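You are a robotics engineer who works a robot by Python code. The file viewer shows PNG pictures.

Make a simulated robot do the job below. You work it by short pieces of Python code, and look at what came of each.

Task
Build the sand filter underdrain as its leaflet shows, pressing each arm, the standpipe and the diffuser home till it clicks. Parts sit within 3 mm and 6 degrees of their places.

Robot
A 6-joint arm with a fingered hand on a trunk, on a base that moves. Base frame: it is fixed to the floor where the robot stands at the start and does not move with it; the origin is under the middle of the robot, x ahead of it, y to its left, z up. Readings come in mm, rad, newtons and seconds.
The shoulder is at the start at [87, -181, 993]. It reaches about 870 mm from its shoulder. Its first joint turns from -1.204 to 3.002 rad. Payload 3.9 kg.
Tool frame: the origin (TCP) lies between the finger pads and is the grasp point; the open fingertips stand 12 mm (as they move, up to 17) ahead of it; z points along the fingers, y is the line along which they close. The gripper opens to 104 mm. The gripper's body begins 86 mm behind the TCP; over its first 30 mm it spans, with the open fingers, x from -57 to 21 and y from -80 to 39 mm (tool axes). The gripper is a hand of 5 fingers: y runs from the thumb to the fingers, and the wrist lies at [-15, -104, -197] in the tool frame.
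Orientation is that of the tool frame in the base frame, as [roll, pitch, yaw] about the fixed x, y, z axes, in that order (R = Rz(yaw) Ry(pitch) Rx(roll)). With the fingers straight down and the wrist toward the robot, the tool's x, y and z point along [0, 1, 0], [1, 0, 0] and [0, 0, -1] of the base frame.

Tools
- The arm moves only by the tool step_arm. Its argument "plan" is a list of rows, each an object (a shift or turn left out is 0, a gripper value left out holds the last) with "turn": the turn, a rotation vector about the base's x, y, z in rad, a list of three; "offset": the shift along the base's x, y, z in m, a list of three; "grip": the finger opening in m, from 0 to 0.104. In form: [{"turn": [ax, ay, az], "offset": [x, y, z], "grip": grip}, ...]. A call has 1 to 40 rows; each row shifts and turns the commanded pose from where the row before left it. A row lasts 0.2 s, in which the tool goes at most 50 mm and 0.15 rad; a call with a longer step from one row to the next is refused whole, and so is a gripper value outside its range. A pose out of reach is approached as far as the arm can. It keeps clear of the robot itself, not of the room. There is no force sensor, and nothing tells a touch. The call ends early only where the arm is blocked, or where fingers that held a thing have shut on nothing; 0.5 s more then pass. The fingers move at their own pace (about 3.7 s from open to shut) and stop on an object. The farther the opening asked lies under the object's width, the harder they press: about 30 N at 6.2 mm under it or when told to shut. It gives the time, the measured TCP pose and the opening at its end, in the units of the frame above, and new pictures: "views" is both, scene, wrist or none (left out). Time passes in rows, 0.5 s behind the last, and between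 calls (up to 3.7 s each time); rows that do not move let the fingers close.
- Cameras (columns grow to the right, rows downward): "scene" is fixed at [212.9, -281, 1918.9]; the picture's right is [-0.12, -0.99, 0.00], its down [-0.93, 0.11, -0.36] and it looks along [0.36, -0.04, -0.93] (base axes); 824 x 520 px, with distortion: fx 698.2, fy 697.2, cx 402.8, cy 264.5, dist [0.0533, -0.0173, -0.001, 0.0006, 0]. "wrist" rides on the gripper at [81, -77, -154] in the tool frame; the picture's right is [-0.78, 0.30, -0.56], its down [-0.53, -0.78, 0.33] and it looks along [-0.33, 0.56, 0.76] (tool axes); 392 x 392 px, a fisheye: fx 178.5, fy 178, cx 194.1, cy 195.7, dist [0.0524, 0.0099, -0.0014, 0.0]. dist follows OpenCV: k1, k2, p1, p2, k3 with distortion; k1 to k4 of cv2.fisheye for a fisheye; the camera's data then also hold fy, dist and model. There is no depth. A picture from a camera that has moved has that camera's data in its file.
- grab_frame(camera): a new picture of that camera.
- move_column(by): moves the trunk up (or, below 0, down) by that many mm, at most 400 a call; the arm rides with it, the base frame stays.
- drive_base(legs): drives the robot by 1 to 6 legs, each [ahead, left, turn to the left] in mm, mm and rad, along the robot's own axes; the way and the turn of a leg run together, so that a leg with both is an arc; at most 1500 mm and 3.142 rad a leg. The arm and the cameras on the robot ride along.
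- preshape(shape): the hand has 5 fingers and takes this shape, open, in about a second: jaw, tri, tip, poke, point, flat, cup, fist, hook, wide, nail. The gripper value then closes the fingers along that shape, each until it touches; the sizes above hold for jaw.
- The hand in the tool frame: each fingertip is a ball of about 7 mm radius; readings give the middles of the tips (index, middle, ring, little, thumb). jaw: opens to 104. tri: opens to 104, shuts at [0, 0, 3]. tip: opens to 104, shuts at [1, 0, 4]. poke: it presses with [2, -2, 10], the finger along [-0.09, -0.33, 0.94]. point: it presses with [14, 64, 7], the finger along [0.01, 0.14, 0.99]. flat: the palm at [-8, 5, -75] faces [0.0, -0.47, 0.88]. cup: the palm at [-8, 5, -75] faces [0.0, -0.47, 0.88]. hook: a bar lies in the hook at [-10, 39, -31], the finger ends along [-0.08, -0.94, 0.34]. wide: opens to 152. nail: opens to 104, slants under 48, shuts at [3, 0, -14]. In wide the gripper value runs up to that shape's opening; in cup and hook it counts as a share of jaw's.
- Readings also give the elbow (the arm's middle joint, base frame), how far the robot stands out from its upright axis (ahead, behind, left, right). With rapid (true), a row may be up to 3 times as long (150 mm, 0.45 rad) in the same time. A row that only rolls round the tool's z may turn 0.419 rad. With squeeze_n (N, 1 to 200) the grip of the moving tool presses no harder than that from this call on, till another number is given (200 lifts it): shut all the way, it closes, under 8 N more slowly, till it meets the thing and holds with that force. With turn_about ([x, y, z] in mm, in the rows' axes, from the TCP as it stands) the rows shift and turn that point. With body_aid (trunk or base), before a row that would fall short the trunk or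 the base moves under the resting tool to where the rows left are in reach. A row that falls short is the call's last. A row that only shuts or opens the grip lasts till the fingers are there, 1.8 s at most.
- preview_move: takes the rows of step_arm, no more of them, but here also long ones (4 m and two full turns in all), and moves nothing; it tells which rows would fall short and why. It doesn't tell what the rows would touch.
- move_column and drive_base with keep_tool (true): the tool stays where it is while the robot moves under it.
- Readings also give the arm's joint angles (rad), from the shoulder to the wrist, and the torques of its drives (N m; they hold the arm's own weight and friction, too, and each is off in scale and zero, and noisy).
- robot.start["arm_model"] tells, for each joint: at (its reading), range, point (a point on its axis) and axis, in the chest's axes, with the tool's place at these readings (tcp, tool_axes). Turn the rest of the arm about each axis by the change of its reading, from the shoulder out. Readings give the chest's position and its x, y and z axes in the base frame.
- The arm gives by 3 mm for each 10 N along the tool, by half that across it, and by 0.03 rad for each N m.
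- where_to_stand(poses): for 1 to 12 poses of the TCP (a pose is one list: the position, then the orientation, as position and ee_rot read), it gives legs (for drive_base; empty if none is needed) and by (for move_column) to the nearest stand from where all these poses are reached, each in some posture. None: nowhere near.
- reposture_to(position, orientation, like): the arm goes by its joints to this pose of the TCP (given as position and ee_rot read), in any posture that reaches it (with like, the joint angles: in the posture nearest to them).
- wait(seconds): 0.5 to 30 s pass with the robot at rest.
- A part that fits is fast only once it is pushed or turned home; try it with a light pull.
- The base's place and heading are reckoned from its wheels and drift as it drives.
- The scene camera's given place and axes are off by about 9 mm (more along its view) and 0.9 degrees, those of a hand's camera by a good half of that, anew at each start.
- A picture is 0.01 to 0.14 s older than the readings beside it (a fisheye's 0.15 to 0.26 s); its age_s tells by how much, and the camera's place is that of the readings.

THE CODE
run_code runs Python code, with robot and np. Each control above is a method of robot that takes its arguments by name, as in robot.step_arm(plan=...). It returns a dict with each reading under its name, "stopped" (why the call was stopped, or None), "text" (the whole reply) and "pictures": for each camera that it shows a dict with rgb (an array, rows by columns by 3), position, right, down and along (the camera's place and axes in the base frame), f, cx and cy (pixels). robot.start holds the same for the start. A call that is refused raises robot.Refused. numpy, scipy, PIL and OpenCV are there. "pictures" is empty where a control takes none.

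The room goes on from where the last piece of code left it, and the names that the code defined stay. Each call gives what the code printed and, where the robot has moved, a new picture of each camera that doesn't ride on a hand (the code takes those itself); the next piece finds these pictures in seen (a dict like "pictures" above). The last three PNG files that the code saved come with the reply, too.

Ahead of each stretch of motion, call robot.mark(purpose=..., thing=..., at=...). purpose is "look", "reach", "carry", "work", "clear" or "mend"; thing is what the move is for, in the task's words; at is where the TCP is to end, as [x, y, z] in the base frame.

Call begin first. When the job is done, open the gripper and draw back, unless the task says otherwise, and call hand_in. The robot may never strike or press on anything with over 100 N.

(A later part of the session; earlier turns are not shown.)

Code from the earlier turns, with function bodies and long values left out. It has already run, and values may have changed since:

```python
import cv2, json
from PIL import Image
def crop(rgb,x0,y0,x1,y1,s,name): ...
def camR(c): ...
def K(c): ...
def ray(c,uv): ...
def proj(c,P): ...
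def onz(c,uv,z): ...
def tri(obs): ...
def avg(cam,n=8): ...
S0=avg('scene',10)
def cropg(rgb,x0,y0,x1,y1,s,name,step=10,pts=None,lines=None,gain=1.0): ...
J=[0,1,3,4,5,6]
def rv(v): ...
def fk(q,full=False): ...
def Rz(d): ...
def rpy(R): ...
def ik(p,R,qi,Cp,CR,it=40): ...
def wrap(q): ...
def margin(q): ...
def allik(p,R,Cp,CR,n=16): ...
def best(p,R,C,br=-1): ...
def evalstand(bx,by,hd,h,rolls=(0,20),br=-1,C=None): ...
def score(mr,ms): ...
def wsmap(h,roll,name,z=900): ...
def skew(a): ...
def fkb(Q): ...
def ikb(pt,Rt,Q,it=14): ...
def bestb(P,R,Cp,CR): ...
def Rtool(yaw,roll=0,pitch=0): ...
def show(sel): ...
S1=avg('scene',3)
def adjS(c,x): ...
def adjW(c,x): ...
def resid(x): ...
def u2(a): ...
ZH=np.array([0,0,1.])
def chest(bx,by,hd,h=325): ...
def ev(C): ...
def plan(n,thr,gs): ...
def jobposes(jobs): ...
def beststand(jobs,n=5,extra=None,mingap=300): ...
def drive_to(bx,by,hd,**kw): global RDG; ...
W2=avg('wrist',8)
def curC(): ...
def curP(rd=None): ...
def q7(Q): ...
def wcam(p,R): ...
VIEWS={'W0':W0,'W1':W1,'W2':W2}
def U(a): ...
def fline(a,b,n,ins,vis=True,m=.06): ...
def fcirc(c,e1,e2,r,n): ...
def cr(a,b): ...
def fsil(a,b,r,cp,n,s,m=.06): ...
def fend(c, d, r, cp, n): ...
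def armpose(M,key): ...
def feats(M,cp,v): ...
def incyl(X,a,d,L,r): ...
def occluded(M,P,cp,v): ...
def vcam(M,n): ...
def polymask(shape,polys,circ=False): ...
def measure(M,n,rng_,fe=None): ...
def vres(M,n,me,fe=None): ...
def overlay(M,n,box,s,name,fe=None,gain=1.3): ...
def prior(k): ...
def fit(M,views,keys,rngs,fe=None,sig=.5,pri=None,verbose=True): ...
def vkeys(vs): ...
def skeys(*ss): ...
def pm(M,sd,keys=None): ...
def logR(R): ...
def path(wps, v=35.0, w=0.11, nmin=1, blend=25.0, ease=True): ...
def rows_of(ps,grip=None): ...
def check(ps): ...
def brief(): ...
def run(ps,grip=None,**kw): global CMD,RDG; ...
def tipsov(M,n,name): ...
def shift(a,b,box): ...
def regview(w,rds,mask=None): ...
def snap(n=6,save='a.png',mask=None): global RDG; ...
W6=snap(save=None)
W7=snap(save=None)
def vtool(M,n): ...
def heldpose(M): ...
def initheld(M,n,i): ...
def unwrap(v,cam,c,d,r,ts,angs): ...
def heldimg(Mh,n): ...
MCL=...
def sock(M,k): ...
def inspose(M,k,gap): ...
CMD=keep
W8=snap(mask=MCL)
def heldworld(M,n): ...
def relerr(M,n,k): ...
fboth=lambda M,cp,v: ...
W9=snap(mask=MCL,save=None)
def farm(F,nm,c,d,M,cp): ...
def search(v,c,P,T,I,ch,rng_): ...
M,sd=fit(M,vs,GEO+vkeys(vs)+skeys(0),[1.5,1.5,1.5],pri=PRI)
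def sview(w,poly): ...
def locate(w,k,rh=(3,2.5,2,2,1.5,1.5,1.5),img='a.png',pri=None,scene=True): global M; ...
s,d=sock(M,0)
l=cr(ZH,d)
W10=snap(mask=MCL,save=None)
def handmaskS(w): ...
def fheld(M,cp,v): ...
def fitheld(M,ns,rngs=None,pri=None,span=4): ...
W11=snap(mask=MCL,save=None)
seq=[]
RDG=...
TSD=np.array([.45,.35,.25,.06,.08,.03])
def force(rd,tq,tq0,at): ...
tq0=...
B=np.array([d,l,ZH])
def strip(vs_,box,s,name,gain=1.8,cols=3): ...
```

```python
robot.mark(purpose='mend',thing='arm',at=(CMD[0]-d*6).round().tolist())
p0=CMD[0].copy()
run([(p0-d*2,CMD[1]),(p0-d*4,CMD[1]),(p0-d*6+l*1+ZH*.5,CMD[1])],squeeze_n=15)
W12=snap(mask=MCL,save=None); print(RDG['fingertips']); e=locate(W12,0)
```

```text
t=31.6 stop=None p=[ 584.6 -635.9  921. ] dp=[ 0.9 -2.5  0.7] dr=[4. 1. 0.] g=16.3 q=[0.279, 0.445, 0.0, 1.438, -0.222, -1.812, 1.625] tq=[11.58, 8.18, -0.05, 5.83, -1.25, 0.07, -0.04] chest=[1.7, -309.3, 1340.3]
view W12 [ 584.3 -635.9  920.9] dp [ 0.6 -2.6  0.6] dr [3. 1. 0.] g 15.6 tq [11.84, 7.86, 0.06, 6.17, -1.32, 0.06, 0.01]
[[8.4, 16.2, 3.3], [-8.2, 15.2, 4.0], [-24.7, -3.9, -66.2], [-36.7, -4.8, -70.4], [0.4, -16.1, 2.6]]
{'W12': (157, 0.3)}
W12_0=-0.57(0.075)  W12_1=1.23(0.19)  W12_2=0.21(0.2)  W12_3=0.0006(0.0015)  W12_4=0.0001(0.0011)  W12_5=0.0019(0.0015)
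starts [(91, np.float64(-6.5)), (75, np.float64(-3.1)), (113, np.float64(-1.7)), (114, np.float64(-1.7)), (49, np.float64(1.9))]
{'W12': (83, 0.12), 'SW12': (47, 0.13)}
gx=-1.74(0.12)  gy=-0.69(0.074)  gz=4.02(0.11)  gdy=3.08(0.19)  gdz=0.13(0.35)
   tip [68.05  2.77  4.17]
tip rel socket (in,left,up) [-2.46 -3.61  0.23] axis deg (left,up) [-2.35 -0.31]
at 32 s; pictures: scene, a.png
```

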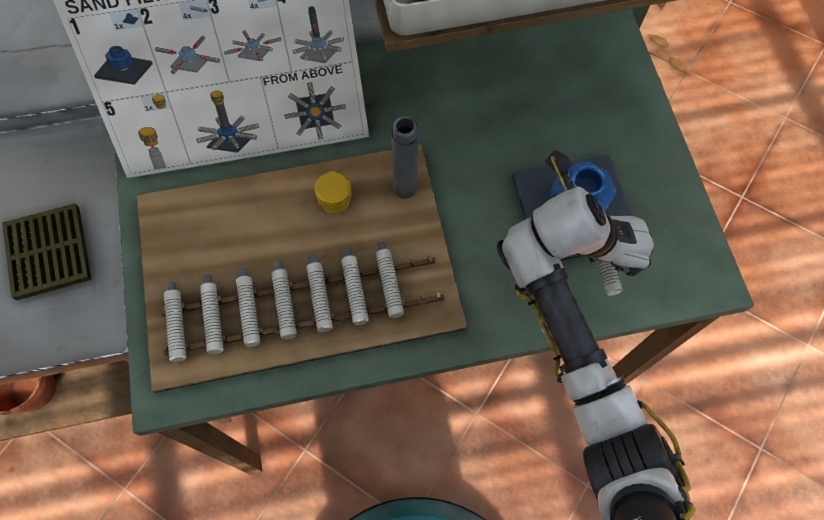

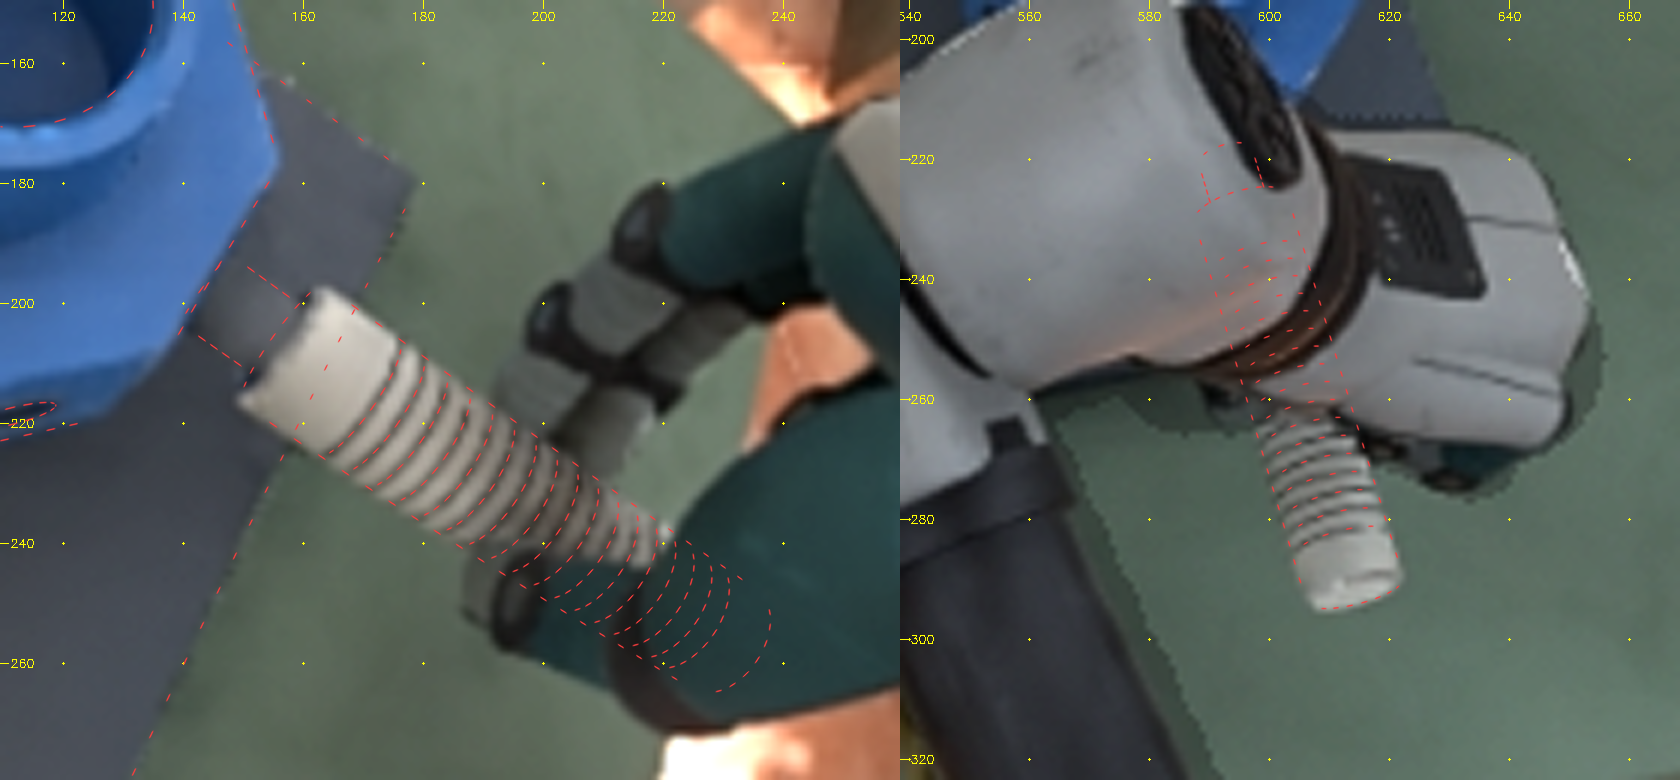

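```python
cs=vcam(M,'S0')
p,R=vtool(M,'W2'); T=p+np.array(W2['rd']['fingertips'])[[0,1,4]]@R.T; print(proj(cs,T),proj(cs,T+[0,0,5])-proj(cs,T))
import os,glob; print(sorted(glob.glob('*'))[:80])
def tipsS(n,S,box,name,idx=(0,1,4)):
    p,R=vtool(M,n); L=[]
    for t in np.array(VIEWS[n]['rd']['fingertips'])[list(idx)]:
        q=p+R@t; dd=q-cs['position']; dd/=np.linalg.norm(dd); e1=cr(dd,ZH); e1/=np.linalg.norm(e1); P=fcirc(q,e1,cr(dd,e1),7,24)[0]; L.append(proj(cs,np.vstack([P,P[:1]])))
    cropg(S['rgb'],*box,6,name,lines=L,gain=1.3)
tipsS('W1',S1,(530,280,640,500),'a.png'); tipsS('W0',S0,(480,365,560,520),'b.png')
```

```text
[[707.97  114.91 ]
 [725.737 106.538]
 [814.263 233.551]] [[ 2.632 -3.661]
 [ 2.768 -3.707]
 [ 3.82  -2.838]]
['SW8.png', 'SW9.png', 'a.png', 'arms.png', 'b.png', 'c.png', 'hub.png', 'leaf.png', 'now.json', 'pics', 'pipe.png', 'printed.txt', 'tmp_s.bmp', 'w.png']
at 32 s; pictures: a.png, b.png
```

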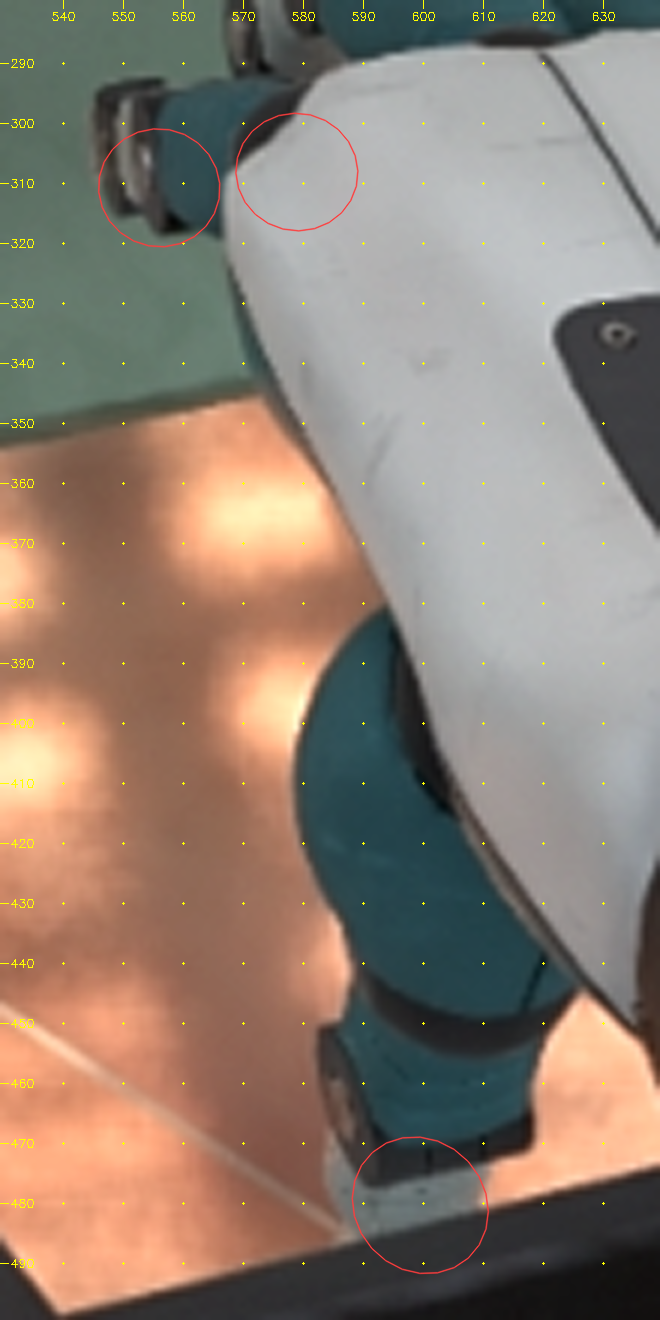

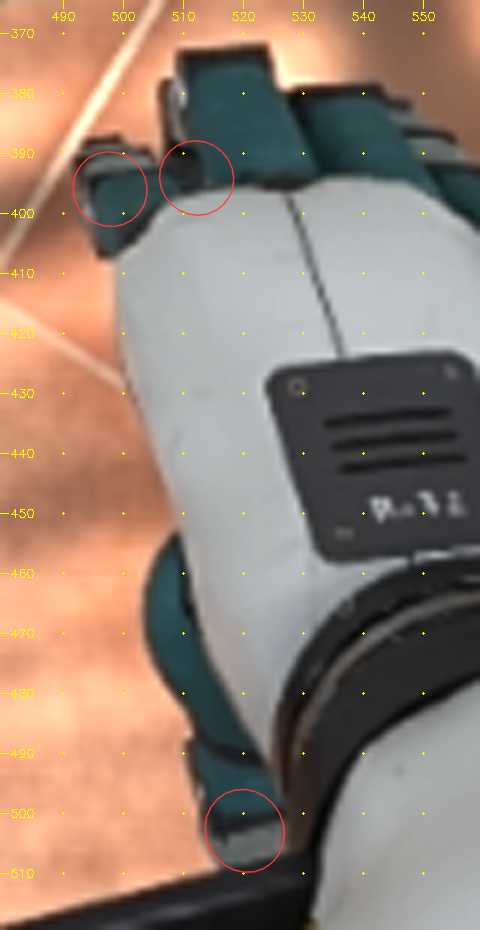

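```python
def corrected(n,k,target,rot=1.0):
    # commanded pose that moves the tip, as seen in view n, to target (in,left,up) with the axis straight
    s,d=sock(M,k); B=np.array([d,cr(ZH,d),ZH]); c,dh=heldworld(M,n); tip=c+dh*(M['al']/2+M['sl']); p,R=vtool(M,n)
    Q=rv(cr(dh,d)*rot); pn=s+np.array(target)@B+Q@(p-tip); cp,cR=VIEWS[n]['cmd']
    return cp+pn-p,Q@cR
p,R=corrected('W12',0,[-1.2,0,.3])
run(path([(p,R)],nmin=2))
W13=snap(mask=MCL,save=None); print(RDG['fingertips']); e=locate(W13,0)
```

```text
t=33.0 stop=None p=[ 584.2 -632.4  921.1] dp=[-0.6  0.   1.1] dr=[ 2.  0. -1.] g=15.9 q=[0.267, 0.445, 0.0, 1.454, -0.222, -1.789, 1.602] tq=[11.99, 7.19, 0.15, 5.9, -1.34, 0.11, -0.03] chest=[1.6, -309.4, 1340.3]
view W13 [ 584.4 -632.8  920.9] dp [-0.4 -0.3  0.9] dr [ 2. -1. -1.] g 17.4 tq [11.57, 7.36, 0.02, 6.2, -1.29, 0.09, -0.01]
[[8.4, 16.2, 3.3], [-9.2, 14.5, 2.9], [-24.7, -3.9, -66.2], [-36.7, -4.8, -70.4], [0.4, -16.1, 2.6]]
{'W13': (157, 0.32)}
W13_0=0.53(0.078)  W13_1=0.14(0.19)  W13_2=-0.08(0.21)  W13_3=0.0011(0.0015)  W13_4=0.0011(0.0012)  W13_5=0.0006(0.0015)
starts [(91, np.float64(-6.5)), (58, np.float64(-2.6)), (115, np.float64(-1.7)), (115, np.float64(-1.7)), (100, np.float64(3.6))]
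{'W13': (88, 0.1), 'SW13': (46, 0.17)}
gx=-1.68(0.12)  gy=-0.79(0.079)  gz=3.73(0.11)  gdy=3.97(0.19)  gdz=0.95(0.34)
   tip [68.05  3.67  4.8 ]
tip rel socket (in,left,up) [-0.98  0.04 -0.23] axis deg (left,up) [-0.98 -0.72]
at 34 s; pictures: scene, a.png
```

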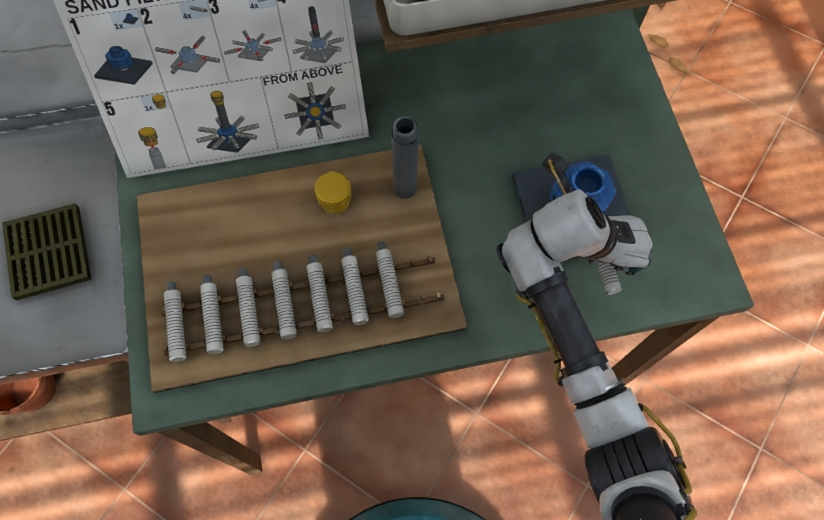

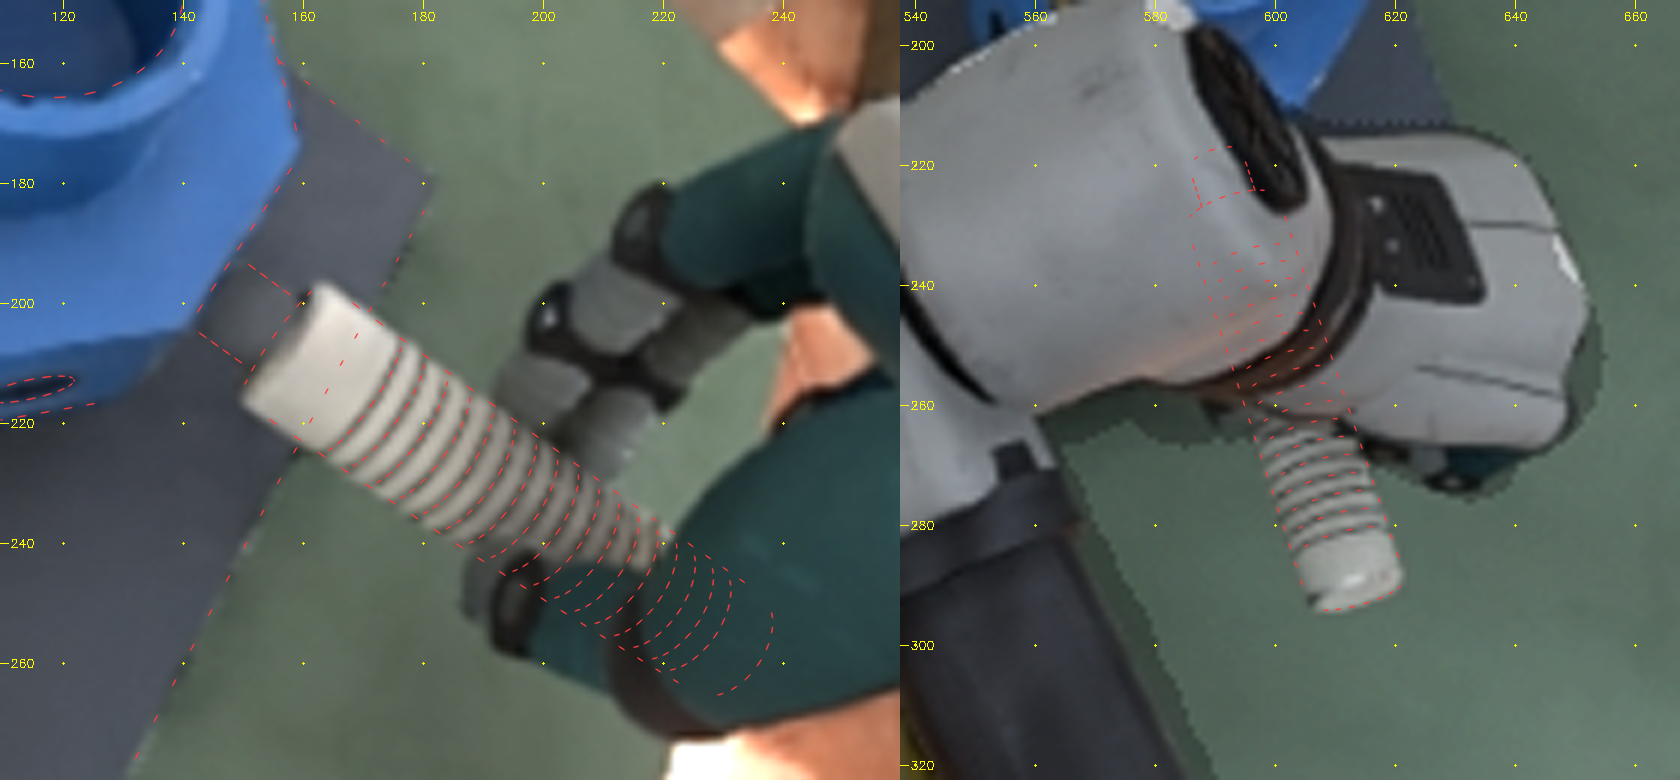

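```python
robot.mark(purpose='work',thing='arm',at=(CMD[0]+d*18).round().tolist())
def meas_force(k,tq0,rds,at=None):
    s,d=sock(M,k); B=np.array([d,cr(ZH,d),ZH]); F,_,_=force(rds[-1],np.mean([r['joint torques'] for r in rds],0),tq0,[66*M['gs'],0,3] if at is None else at); print('force on part (in,left,up)',(B@F).round(1)); return B@F
p0=CMD[0]+ZH*.7
r1=run([(p0+d*x,CMD[1]) for x in (.5,1.3,2.1,3)])
W14=snap(mask=MCL,save=None); print(RDG['fingertips']); e=locate(W14,0); meas_force(0,tq0,[r1,RDG])
```

```text
t=34.8 stop=None p=[ 587.2 -631.3  921.3] dp=[-0.6  0.8  0.6] dr=[ 2. -2. -3.] g=17.3 q=[0.278, 0.442, 0.0, 1.443, -0.229, -1.787, 1.599] tq=[12.22, 6.97, 0.02, 5.99, -1.31, 0.16, -0.01] chest=[1.6, -309.5, 1340.3]
view W14 [ 587.  -631.5  921.3] dp [-0.8  0.6  0.6] dr [ 2. -1. -2.] g 17.3 tq [11.41, 7.23, 0.24, 6.28, -1.24, 0.11, -0.01]
[[8.4, 16.2, 3.3], [-9.2, 14.5, 2.9], [-24.7, -3.9, -66.2], [-36.7, -4.8, -70.4], [0.4, -16.1, 2.6]]
{'W14': (162, 0.31)}
W14_0=0.41(0.077)  W14_1=-0.01(0.19)  W14_2=0.22(0.21)  W14_3=0.0008(0.0016)  W14_4=0.0007(0.0012)  W14_5=0.0010(0.0015)
starts [(88, np.float64(-6.1)), (63, np.float64(-2.7)), (117, np.float64(-1.5)), (117, np.float64(-1.5)), (96, np.float64(3.9))]
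{'W14': (83, 0.08), 'SW14': (45, 0.14)}
gx=-1.47(0.12)  gy=-0.92(0.079)  gz=3.77(0.11)  gdy=5.69(0.2)  gdz=1.48(0.35)
   tip [68.1   5.46  5.44]
tip rel socket (in,left,up) [ 1.77 -0.91 -0.15] axis deg (left,up) [-2.56 -1.18]
force on part (in,left,up) [-0.2 -0.2  0.3]
at 35 s; pictures: scene, a.png
```

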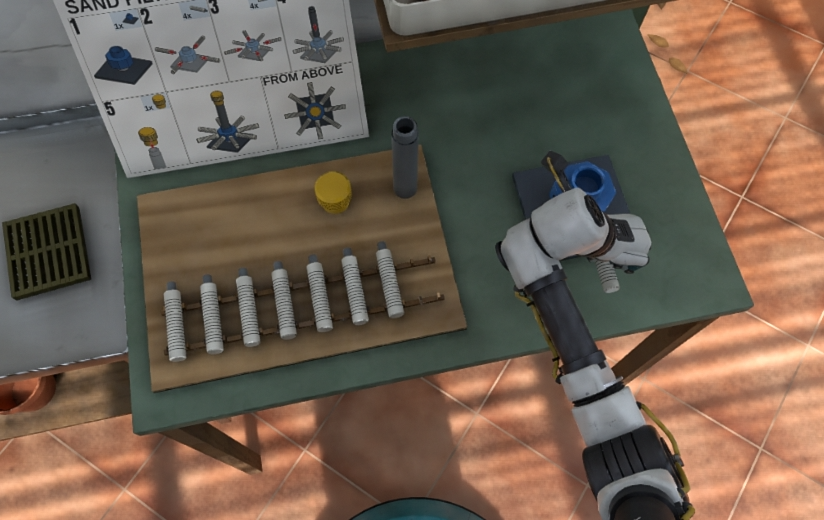

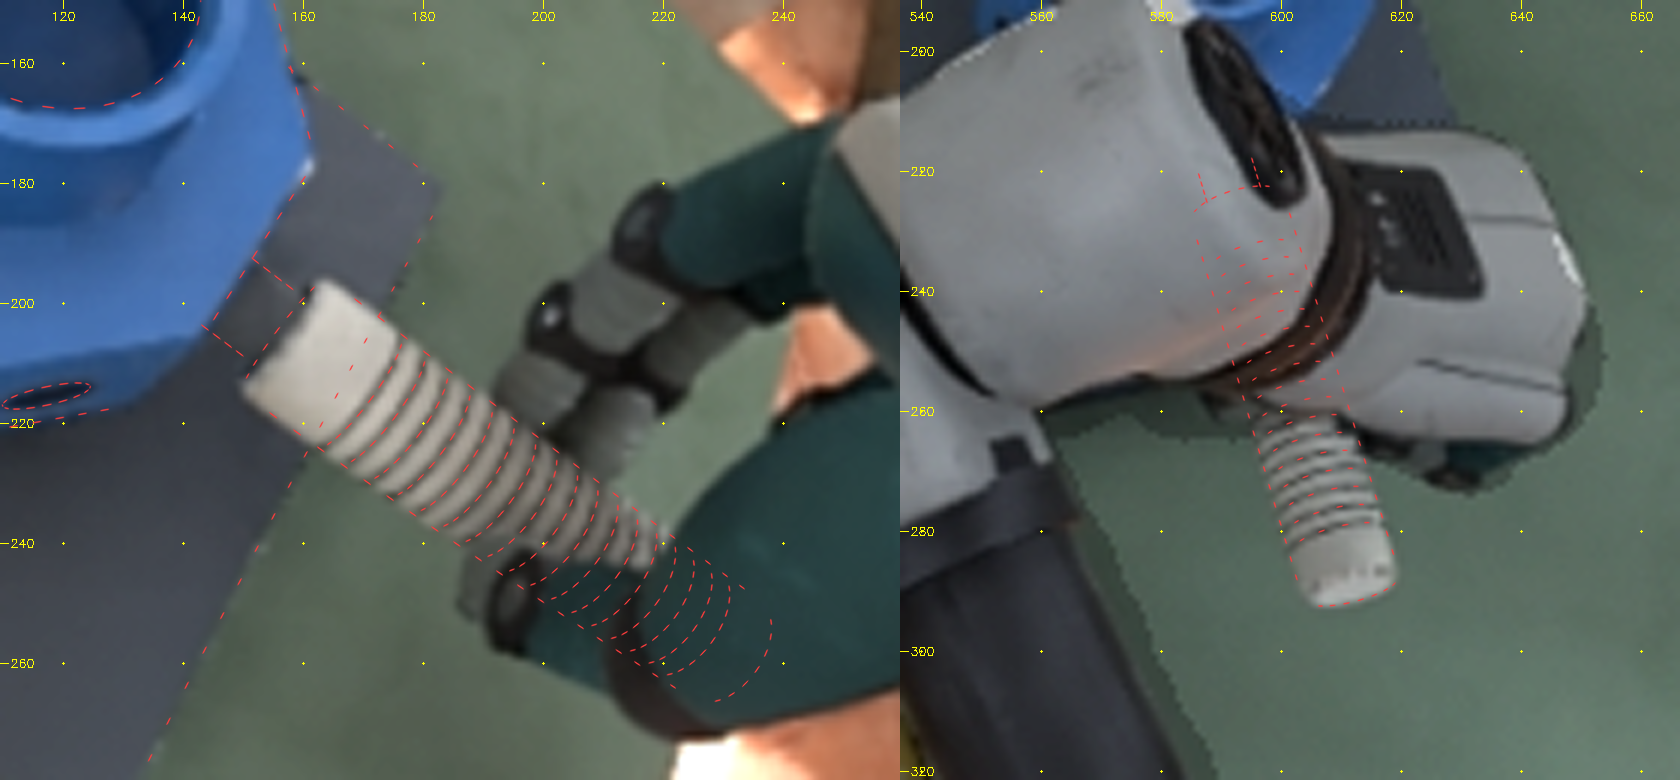

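```python
p0=CMD[0].copy()
r1=run([(p0+d*x+(-l*2.2-ZH*.9)*min(1,x/6),CMD[1]) for x in (1.5,3,5,7,9)])
W15=snap(mask=MCL,save=None); print(RDG['fingertips']); e=locate(W15,0); meas_force(0,tq0,[r1,RDG])
```

```text
t=36.7 stop=None p=[ 598.4 -634.3  920.4] dp=[ 1.4 -0.8  0.6] dr=[ 2.  0. -1.] g=17.3 q=[0.309, 0.438, 0.0, 1.393, -0.234, -1.763, 1.59] tq=[12.29, 7.62, 0.06, 5.81, -1.43, 0.15, 0.03] chest=[1.7, -309.2, 1340.3]
view W15 [ 597.9 -633.9  920. ] dp [ 0.9 -0.5  0.2] dr [ 2. -1. -1.] g 17.3 tq [11.72, 7.46, 0.2, 6.24, -1.39, 0.05, 0.07]
[[8.4, 16.2, 3.3], [-9.2, 14.5, 2.9], [-24.7, -3.9, -66.2], [-36.7, -4.8, -70.4], [0.4, -16.1, 2.6]]
{'W15': (138, 0.31)}
W15_0=-0.65(0.077)  W15_1=0.15(0.18)  W15_2=0.35(0.2)  W15_3=0.0010(0.0016)  W15_4=0.0023(0.0011)  W15_5=0.0006(0.0015)
starts [(96, np.float64(-6.4)), (116, np.float64(-1.8)), (116, np.float64(-1.8)), (116, np.float64(-1.8)), (96, np.float64(3.3))]
{'W15': (80, 0.09), 'SW15': (47, 0.16)}
gx=-1.80(0.12)  gy=-0.94(0.077)  gz=3.78(0.11)  gdy=3.13(0.19)  gdz=0.65(0.35)
   tip [67.98  2.58  4.51]
tip rel socket (in,left,up) [11.04 -1.17 -0.47] axis deg (left,up) [-0.17 -0.48]
force on part (in,left,up) [-0.3  0.5  0.2]
at 37 s; pictures: scene, a.png
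```

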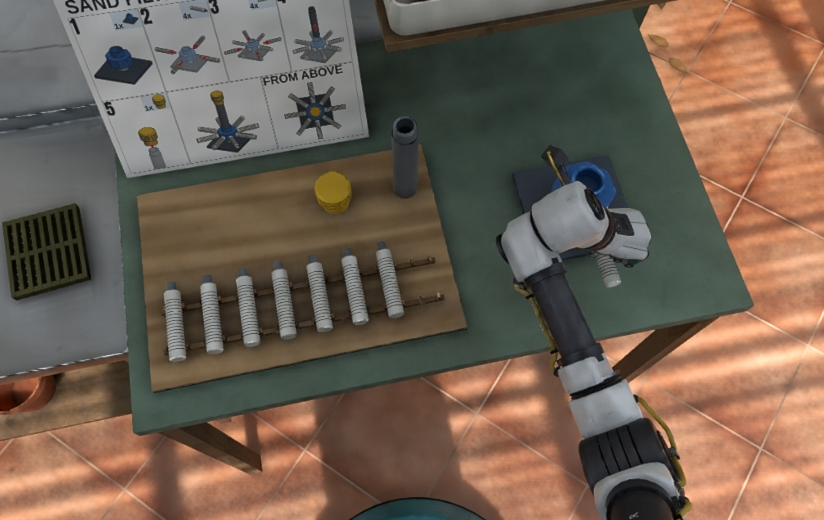

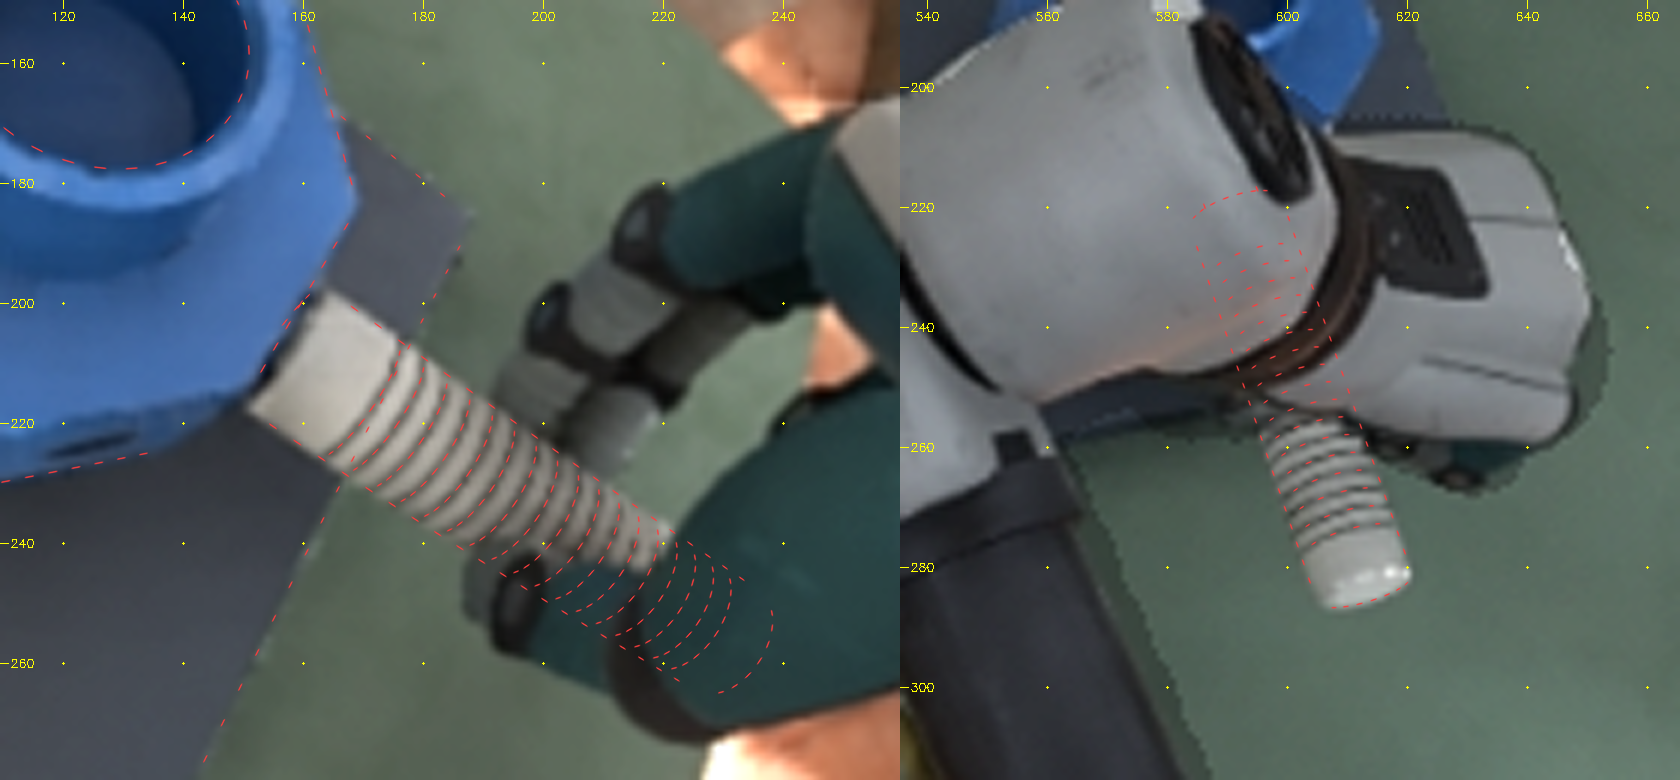

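```python
p0=CMD[0].copy()
r1=run([(p0+d*x,CMD[1]) for x in (3,6,9,12)])
W16=snap(mask=MCL,save=None); print(RDG['fingertips']); e=locate(W16,0); meas_force(0,tq0,[r1,RDG])
```

```text
t=38.3 stop=None p=[ 602.7 -633.7  920.4] dp=[-6.2 -1.4  0.6] dr=[ 5.  5. -5.] g=17.3 q=[0.347, 0.429, 0.0, 1.335, -0.246, -1.745, 1.581] tq=[16.09, 8.43, -0.14, 7.06, -1.34, 2.73, 0.4] chest=[-1.3, -308.7, 1341.2]
view W16 [ 603.1 -634.   920.4] dp [-5.8 -1.7  0.7] dr [ 5.  5. -5.] g 17.3 tq [15.71, 8.71, 0.02, 7.03, -1.37, 2.78, 0.44]
[[7.8, 14.7, 3.0], [-9.3, 15.2, 3.4], [-24.7, -3.9, -66.2], [-36.7, -4.8, -70.4], [-1.6, -16.5, 3.3]]
{'W16': (138, 0.3)}
W16_0=-0.30(0.076)  W16_1=0.40(0.18)  W16_2=-0.09(0.2)  W16_3=0.0009(0.0015)  W16_4=0.0023(0.0011)  W16_5=0.0002(0.0015)
starts [(110, np.float64(-3.8)), (110, np.float64(-3.8)), (110, np.float64(-3.8)), (92, np.float64(1.4)), (92, np.float64(1.4))]
{'W16': (77, 0.12), 'SW16': (50, 0.15)}
gx=-3.80(0.12)  gy=-1.80(0.075)  gz=3.26(0.1)  gdy=2.74(0.18)  gdz=-0.31(0.34)
   tip [66.01  1.29  2.92]
tip rel socket (in,left,up) [14.58 -0.65  0.76] axis deg (left,up) [-0.08  0.09]
force on part (in,left,up) [-12.7   1.8   2.6]
at 39 s; pictures: scene, a.png
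```

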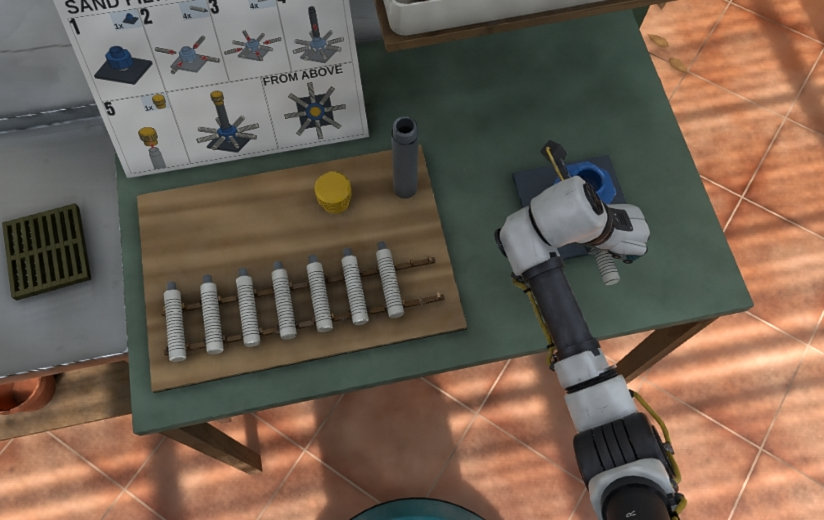

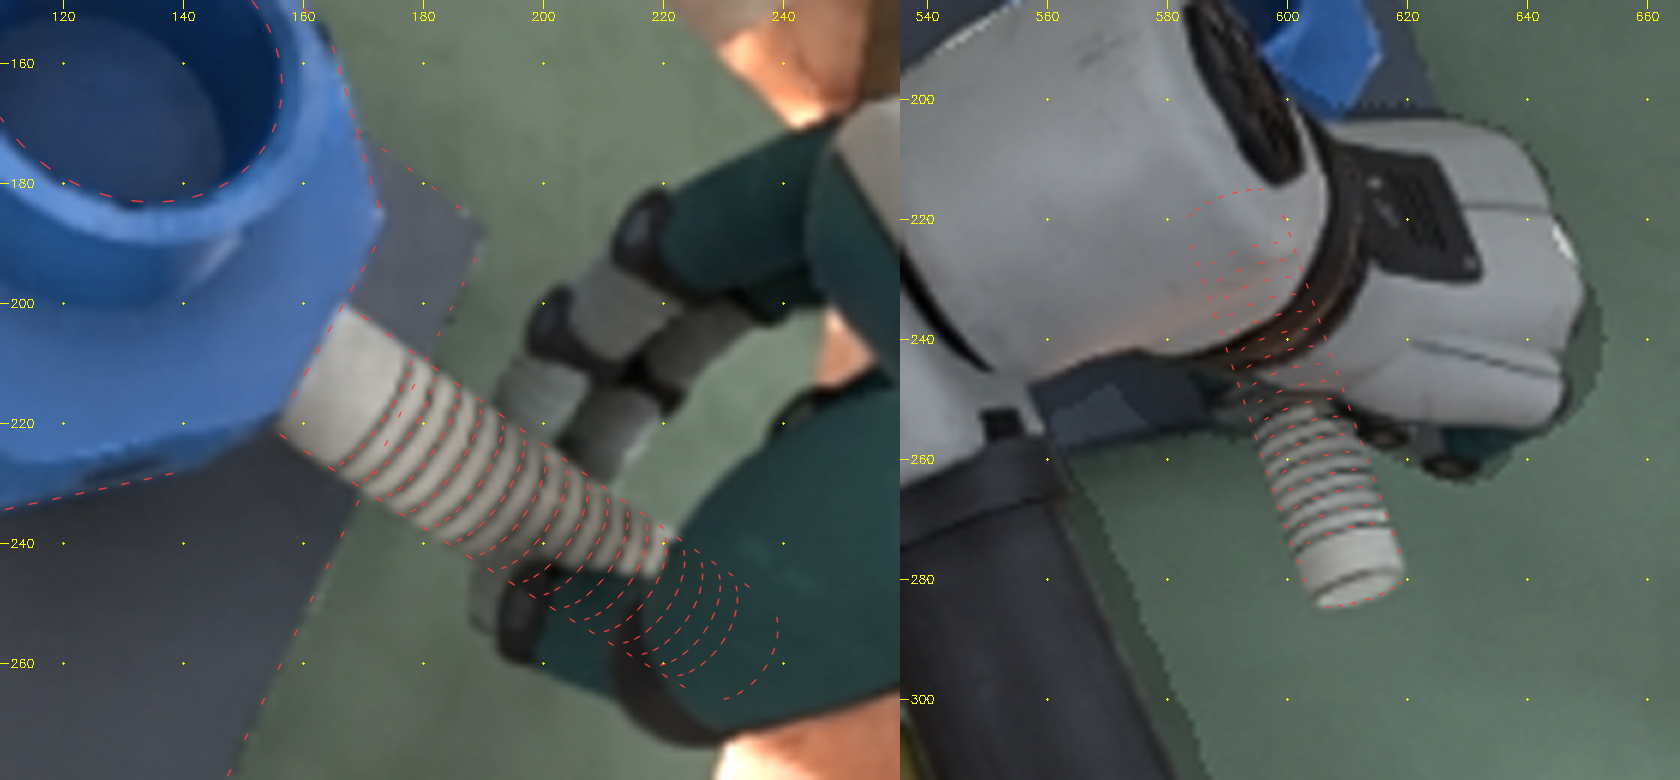

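```python
p0=CMD[0].copy()
robot.mark(purpose='work',thing='arm',at=(p0-d*11).round().tolist())
r1=run([(p0-d*x,CMD[1]) for x in (4,8,11)])
W17=snap(mask=MCL,save=None); print(RDG['fingertips']); e=locate(W17,0); meas_force(0,tq0,[r1,RDG])
```

```text
t=39.8 stop=None p=[ 600.4 -632.9  920.8] dp=[2.4 0.5 1. ] dr=[ 2. -6.  1.] g=16.9 q=[0.316, 0.436, 0.0, 1.388, -0.237, -1.759, 1.588] tq=[9.87, 6.32, 0.0, 5.21, -0.94, -0.72, -0.04] chest=[2.9, -310.0, 1341.0]
view W17 [ 600.3 -633.3  920.8] dp [2.3 0.1 1.1] dr [ 1. -5.  2.] g 16.9 tq [9.91, 7.45, 0.04, 5.12, -1.01, -0.7, -0.04]
[[7.8, 14.6, 2.9], [-9.3, 15.2, 3.4], [-24.7, -3.9, -66.2], [-36.7, -4.8, -70.4], [1.5, -17.0, 2.9]]
{'W17': (133, 0.32)}
W17_0=-0.76(0.081)  W17_1=-0.08(0.18)  W17_2=0.15(0.21)  W17_3=0.0011(0.0016)  W17_4=0.0021(0.0012)  W17_5=-0.0008(0.0015)
starts [(96, np.float64(-5.6)), (96, np.float64(-5.6)), (96, np.float64(-5.5)), (119, np.float64(-0.7)), (119, np.float64(-0.7))]
{'W17': (86, 0.09), 'SW17': (46, 0.16)}
gx=-0.69(0.11)  gy=-1.29(0.078)  gz=3.93(0.11)  gdy=3.29(0.19)  gdz=0.67(0.32)
   tip [69.09  2.41  4.69]
tip rel socket (in,left,up) [14.46 -0.7   0.23] axis deg (left,up) [-0.24 -0.29]
force on part (in,left,up) [1.8 1.1 2.6]
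at 40 s; pictures: scene, a.png
```

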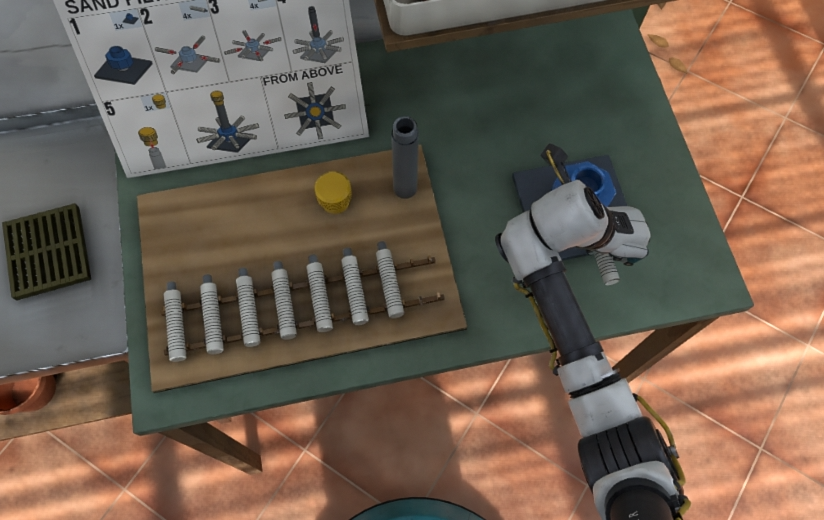

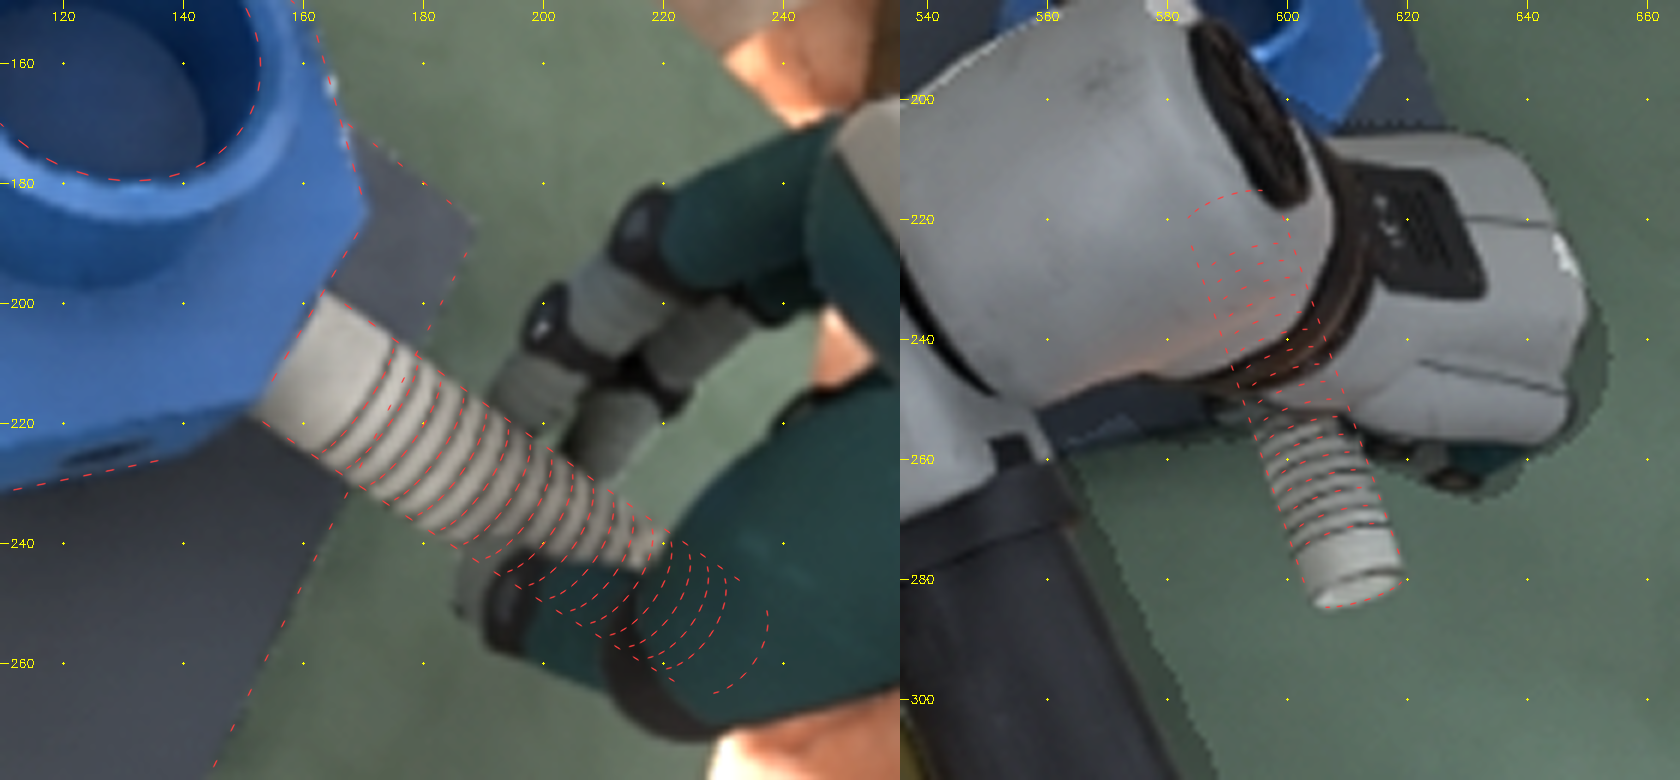

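```python
p0=CMD[0].copy()
robot.mark(purpose='work',thing='arm',at=(p0+d*5).round().tolist())
r1=run([(p0+d*x+ZH*.8,CMD[1]) for x in (4,8,12,15,17)])
W18=snap(mask=MCL,save=None); print(RDG['fingertips']); M['gx']=-4; e=locate(W18,0); meas_force(0,tq0,[r1,RDG])
print(shift(W16['S'],W18['S'],(595,265,625,290)),shift(W16['S'],W17['S'],(595,265,625,290)),shift(S0,W18['S'],(590,148,622,175)))
```

```text
t=41.7 stop=None p=[ 611.6 -632.5  924.7] dp=[-3.3 -0.8  4.1] dr=[ 1.  3. -6.] g=16.8 q=[0.377, 0.426, 0.0, 1.306, -0.255, -1.738, 1.571] tq=[13.23, 7.02, -0.1, 4.98, -0.7, 1.93, 0.28] chest=[-1.1, -308.4, 1340.9]
view W18 [ 614.  -632.2  923.4] dp [-0.9 -0.5  2.9] dr [ 1.  0. -0.] g 18.5 tq [11.86, 6.53, 0.16, 5.05, -0.86, 1.03, 0.2]
[[7.7, 14.7, 2.4], [-8.7, 14.6, 3.2], [-24.7, -6.5, -60.7], [-37.7, -6.5, -65.3], [-1.4, -15.6, 2.6]]
{'W18': (136, 0.28)}
W18_0=-0.66(0.078)  W18_1=0.12(0.17)  W18_2=0.30(0.2)  W18_3=0.0020(0.0015)  W18_4=0.0015(0.0012)  W18_5=-0.0004(0.0015)
starts [(95, np.float64(-9.4)), (75, np.float64(-5.2)), (88, np.float64(-4.5)), (71, np.float64(-0.2)), (83, np.float64(0.5))]
{'W18': (62, 0.08), 'SW18': (55, 0.15)}
gx=-9.37(0.15)  gy=-1.86(0.074)  gz=6.51(0.1)  gdy=2.86(0.23)  gdz=-0.19(0.46)
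   tip [60.43  1.36  6.3 ]
tip rel socket (in,left,up) [19.65 -0.24  1.08] axis deg (left,up) [0.04 0.26]
force on part (in,left,up) [-9.1  2.7  6.5]
[-0.114 -0.167] [-0.177  0.17 ] [ 0.066 -0.224]
at 42 s; pictures: scene, a.png
```

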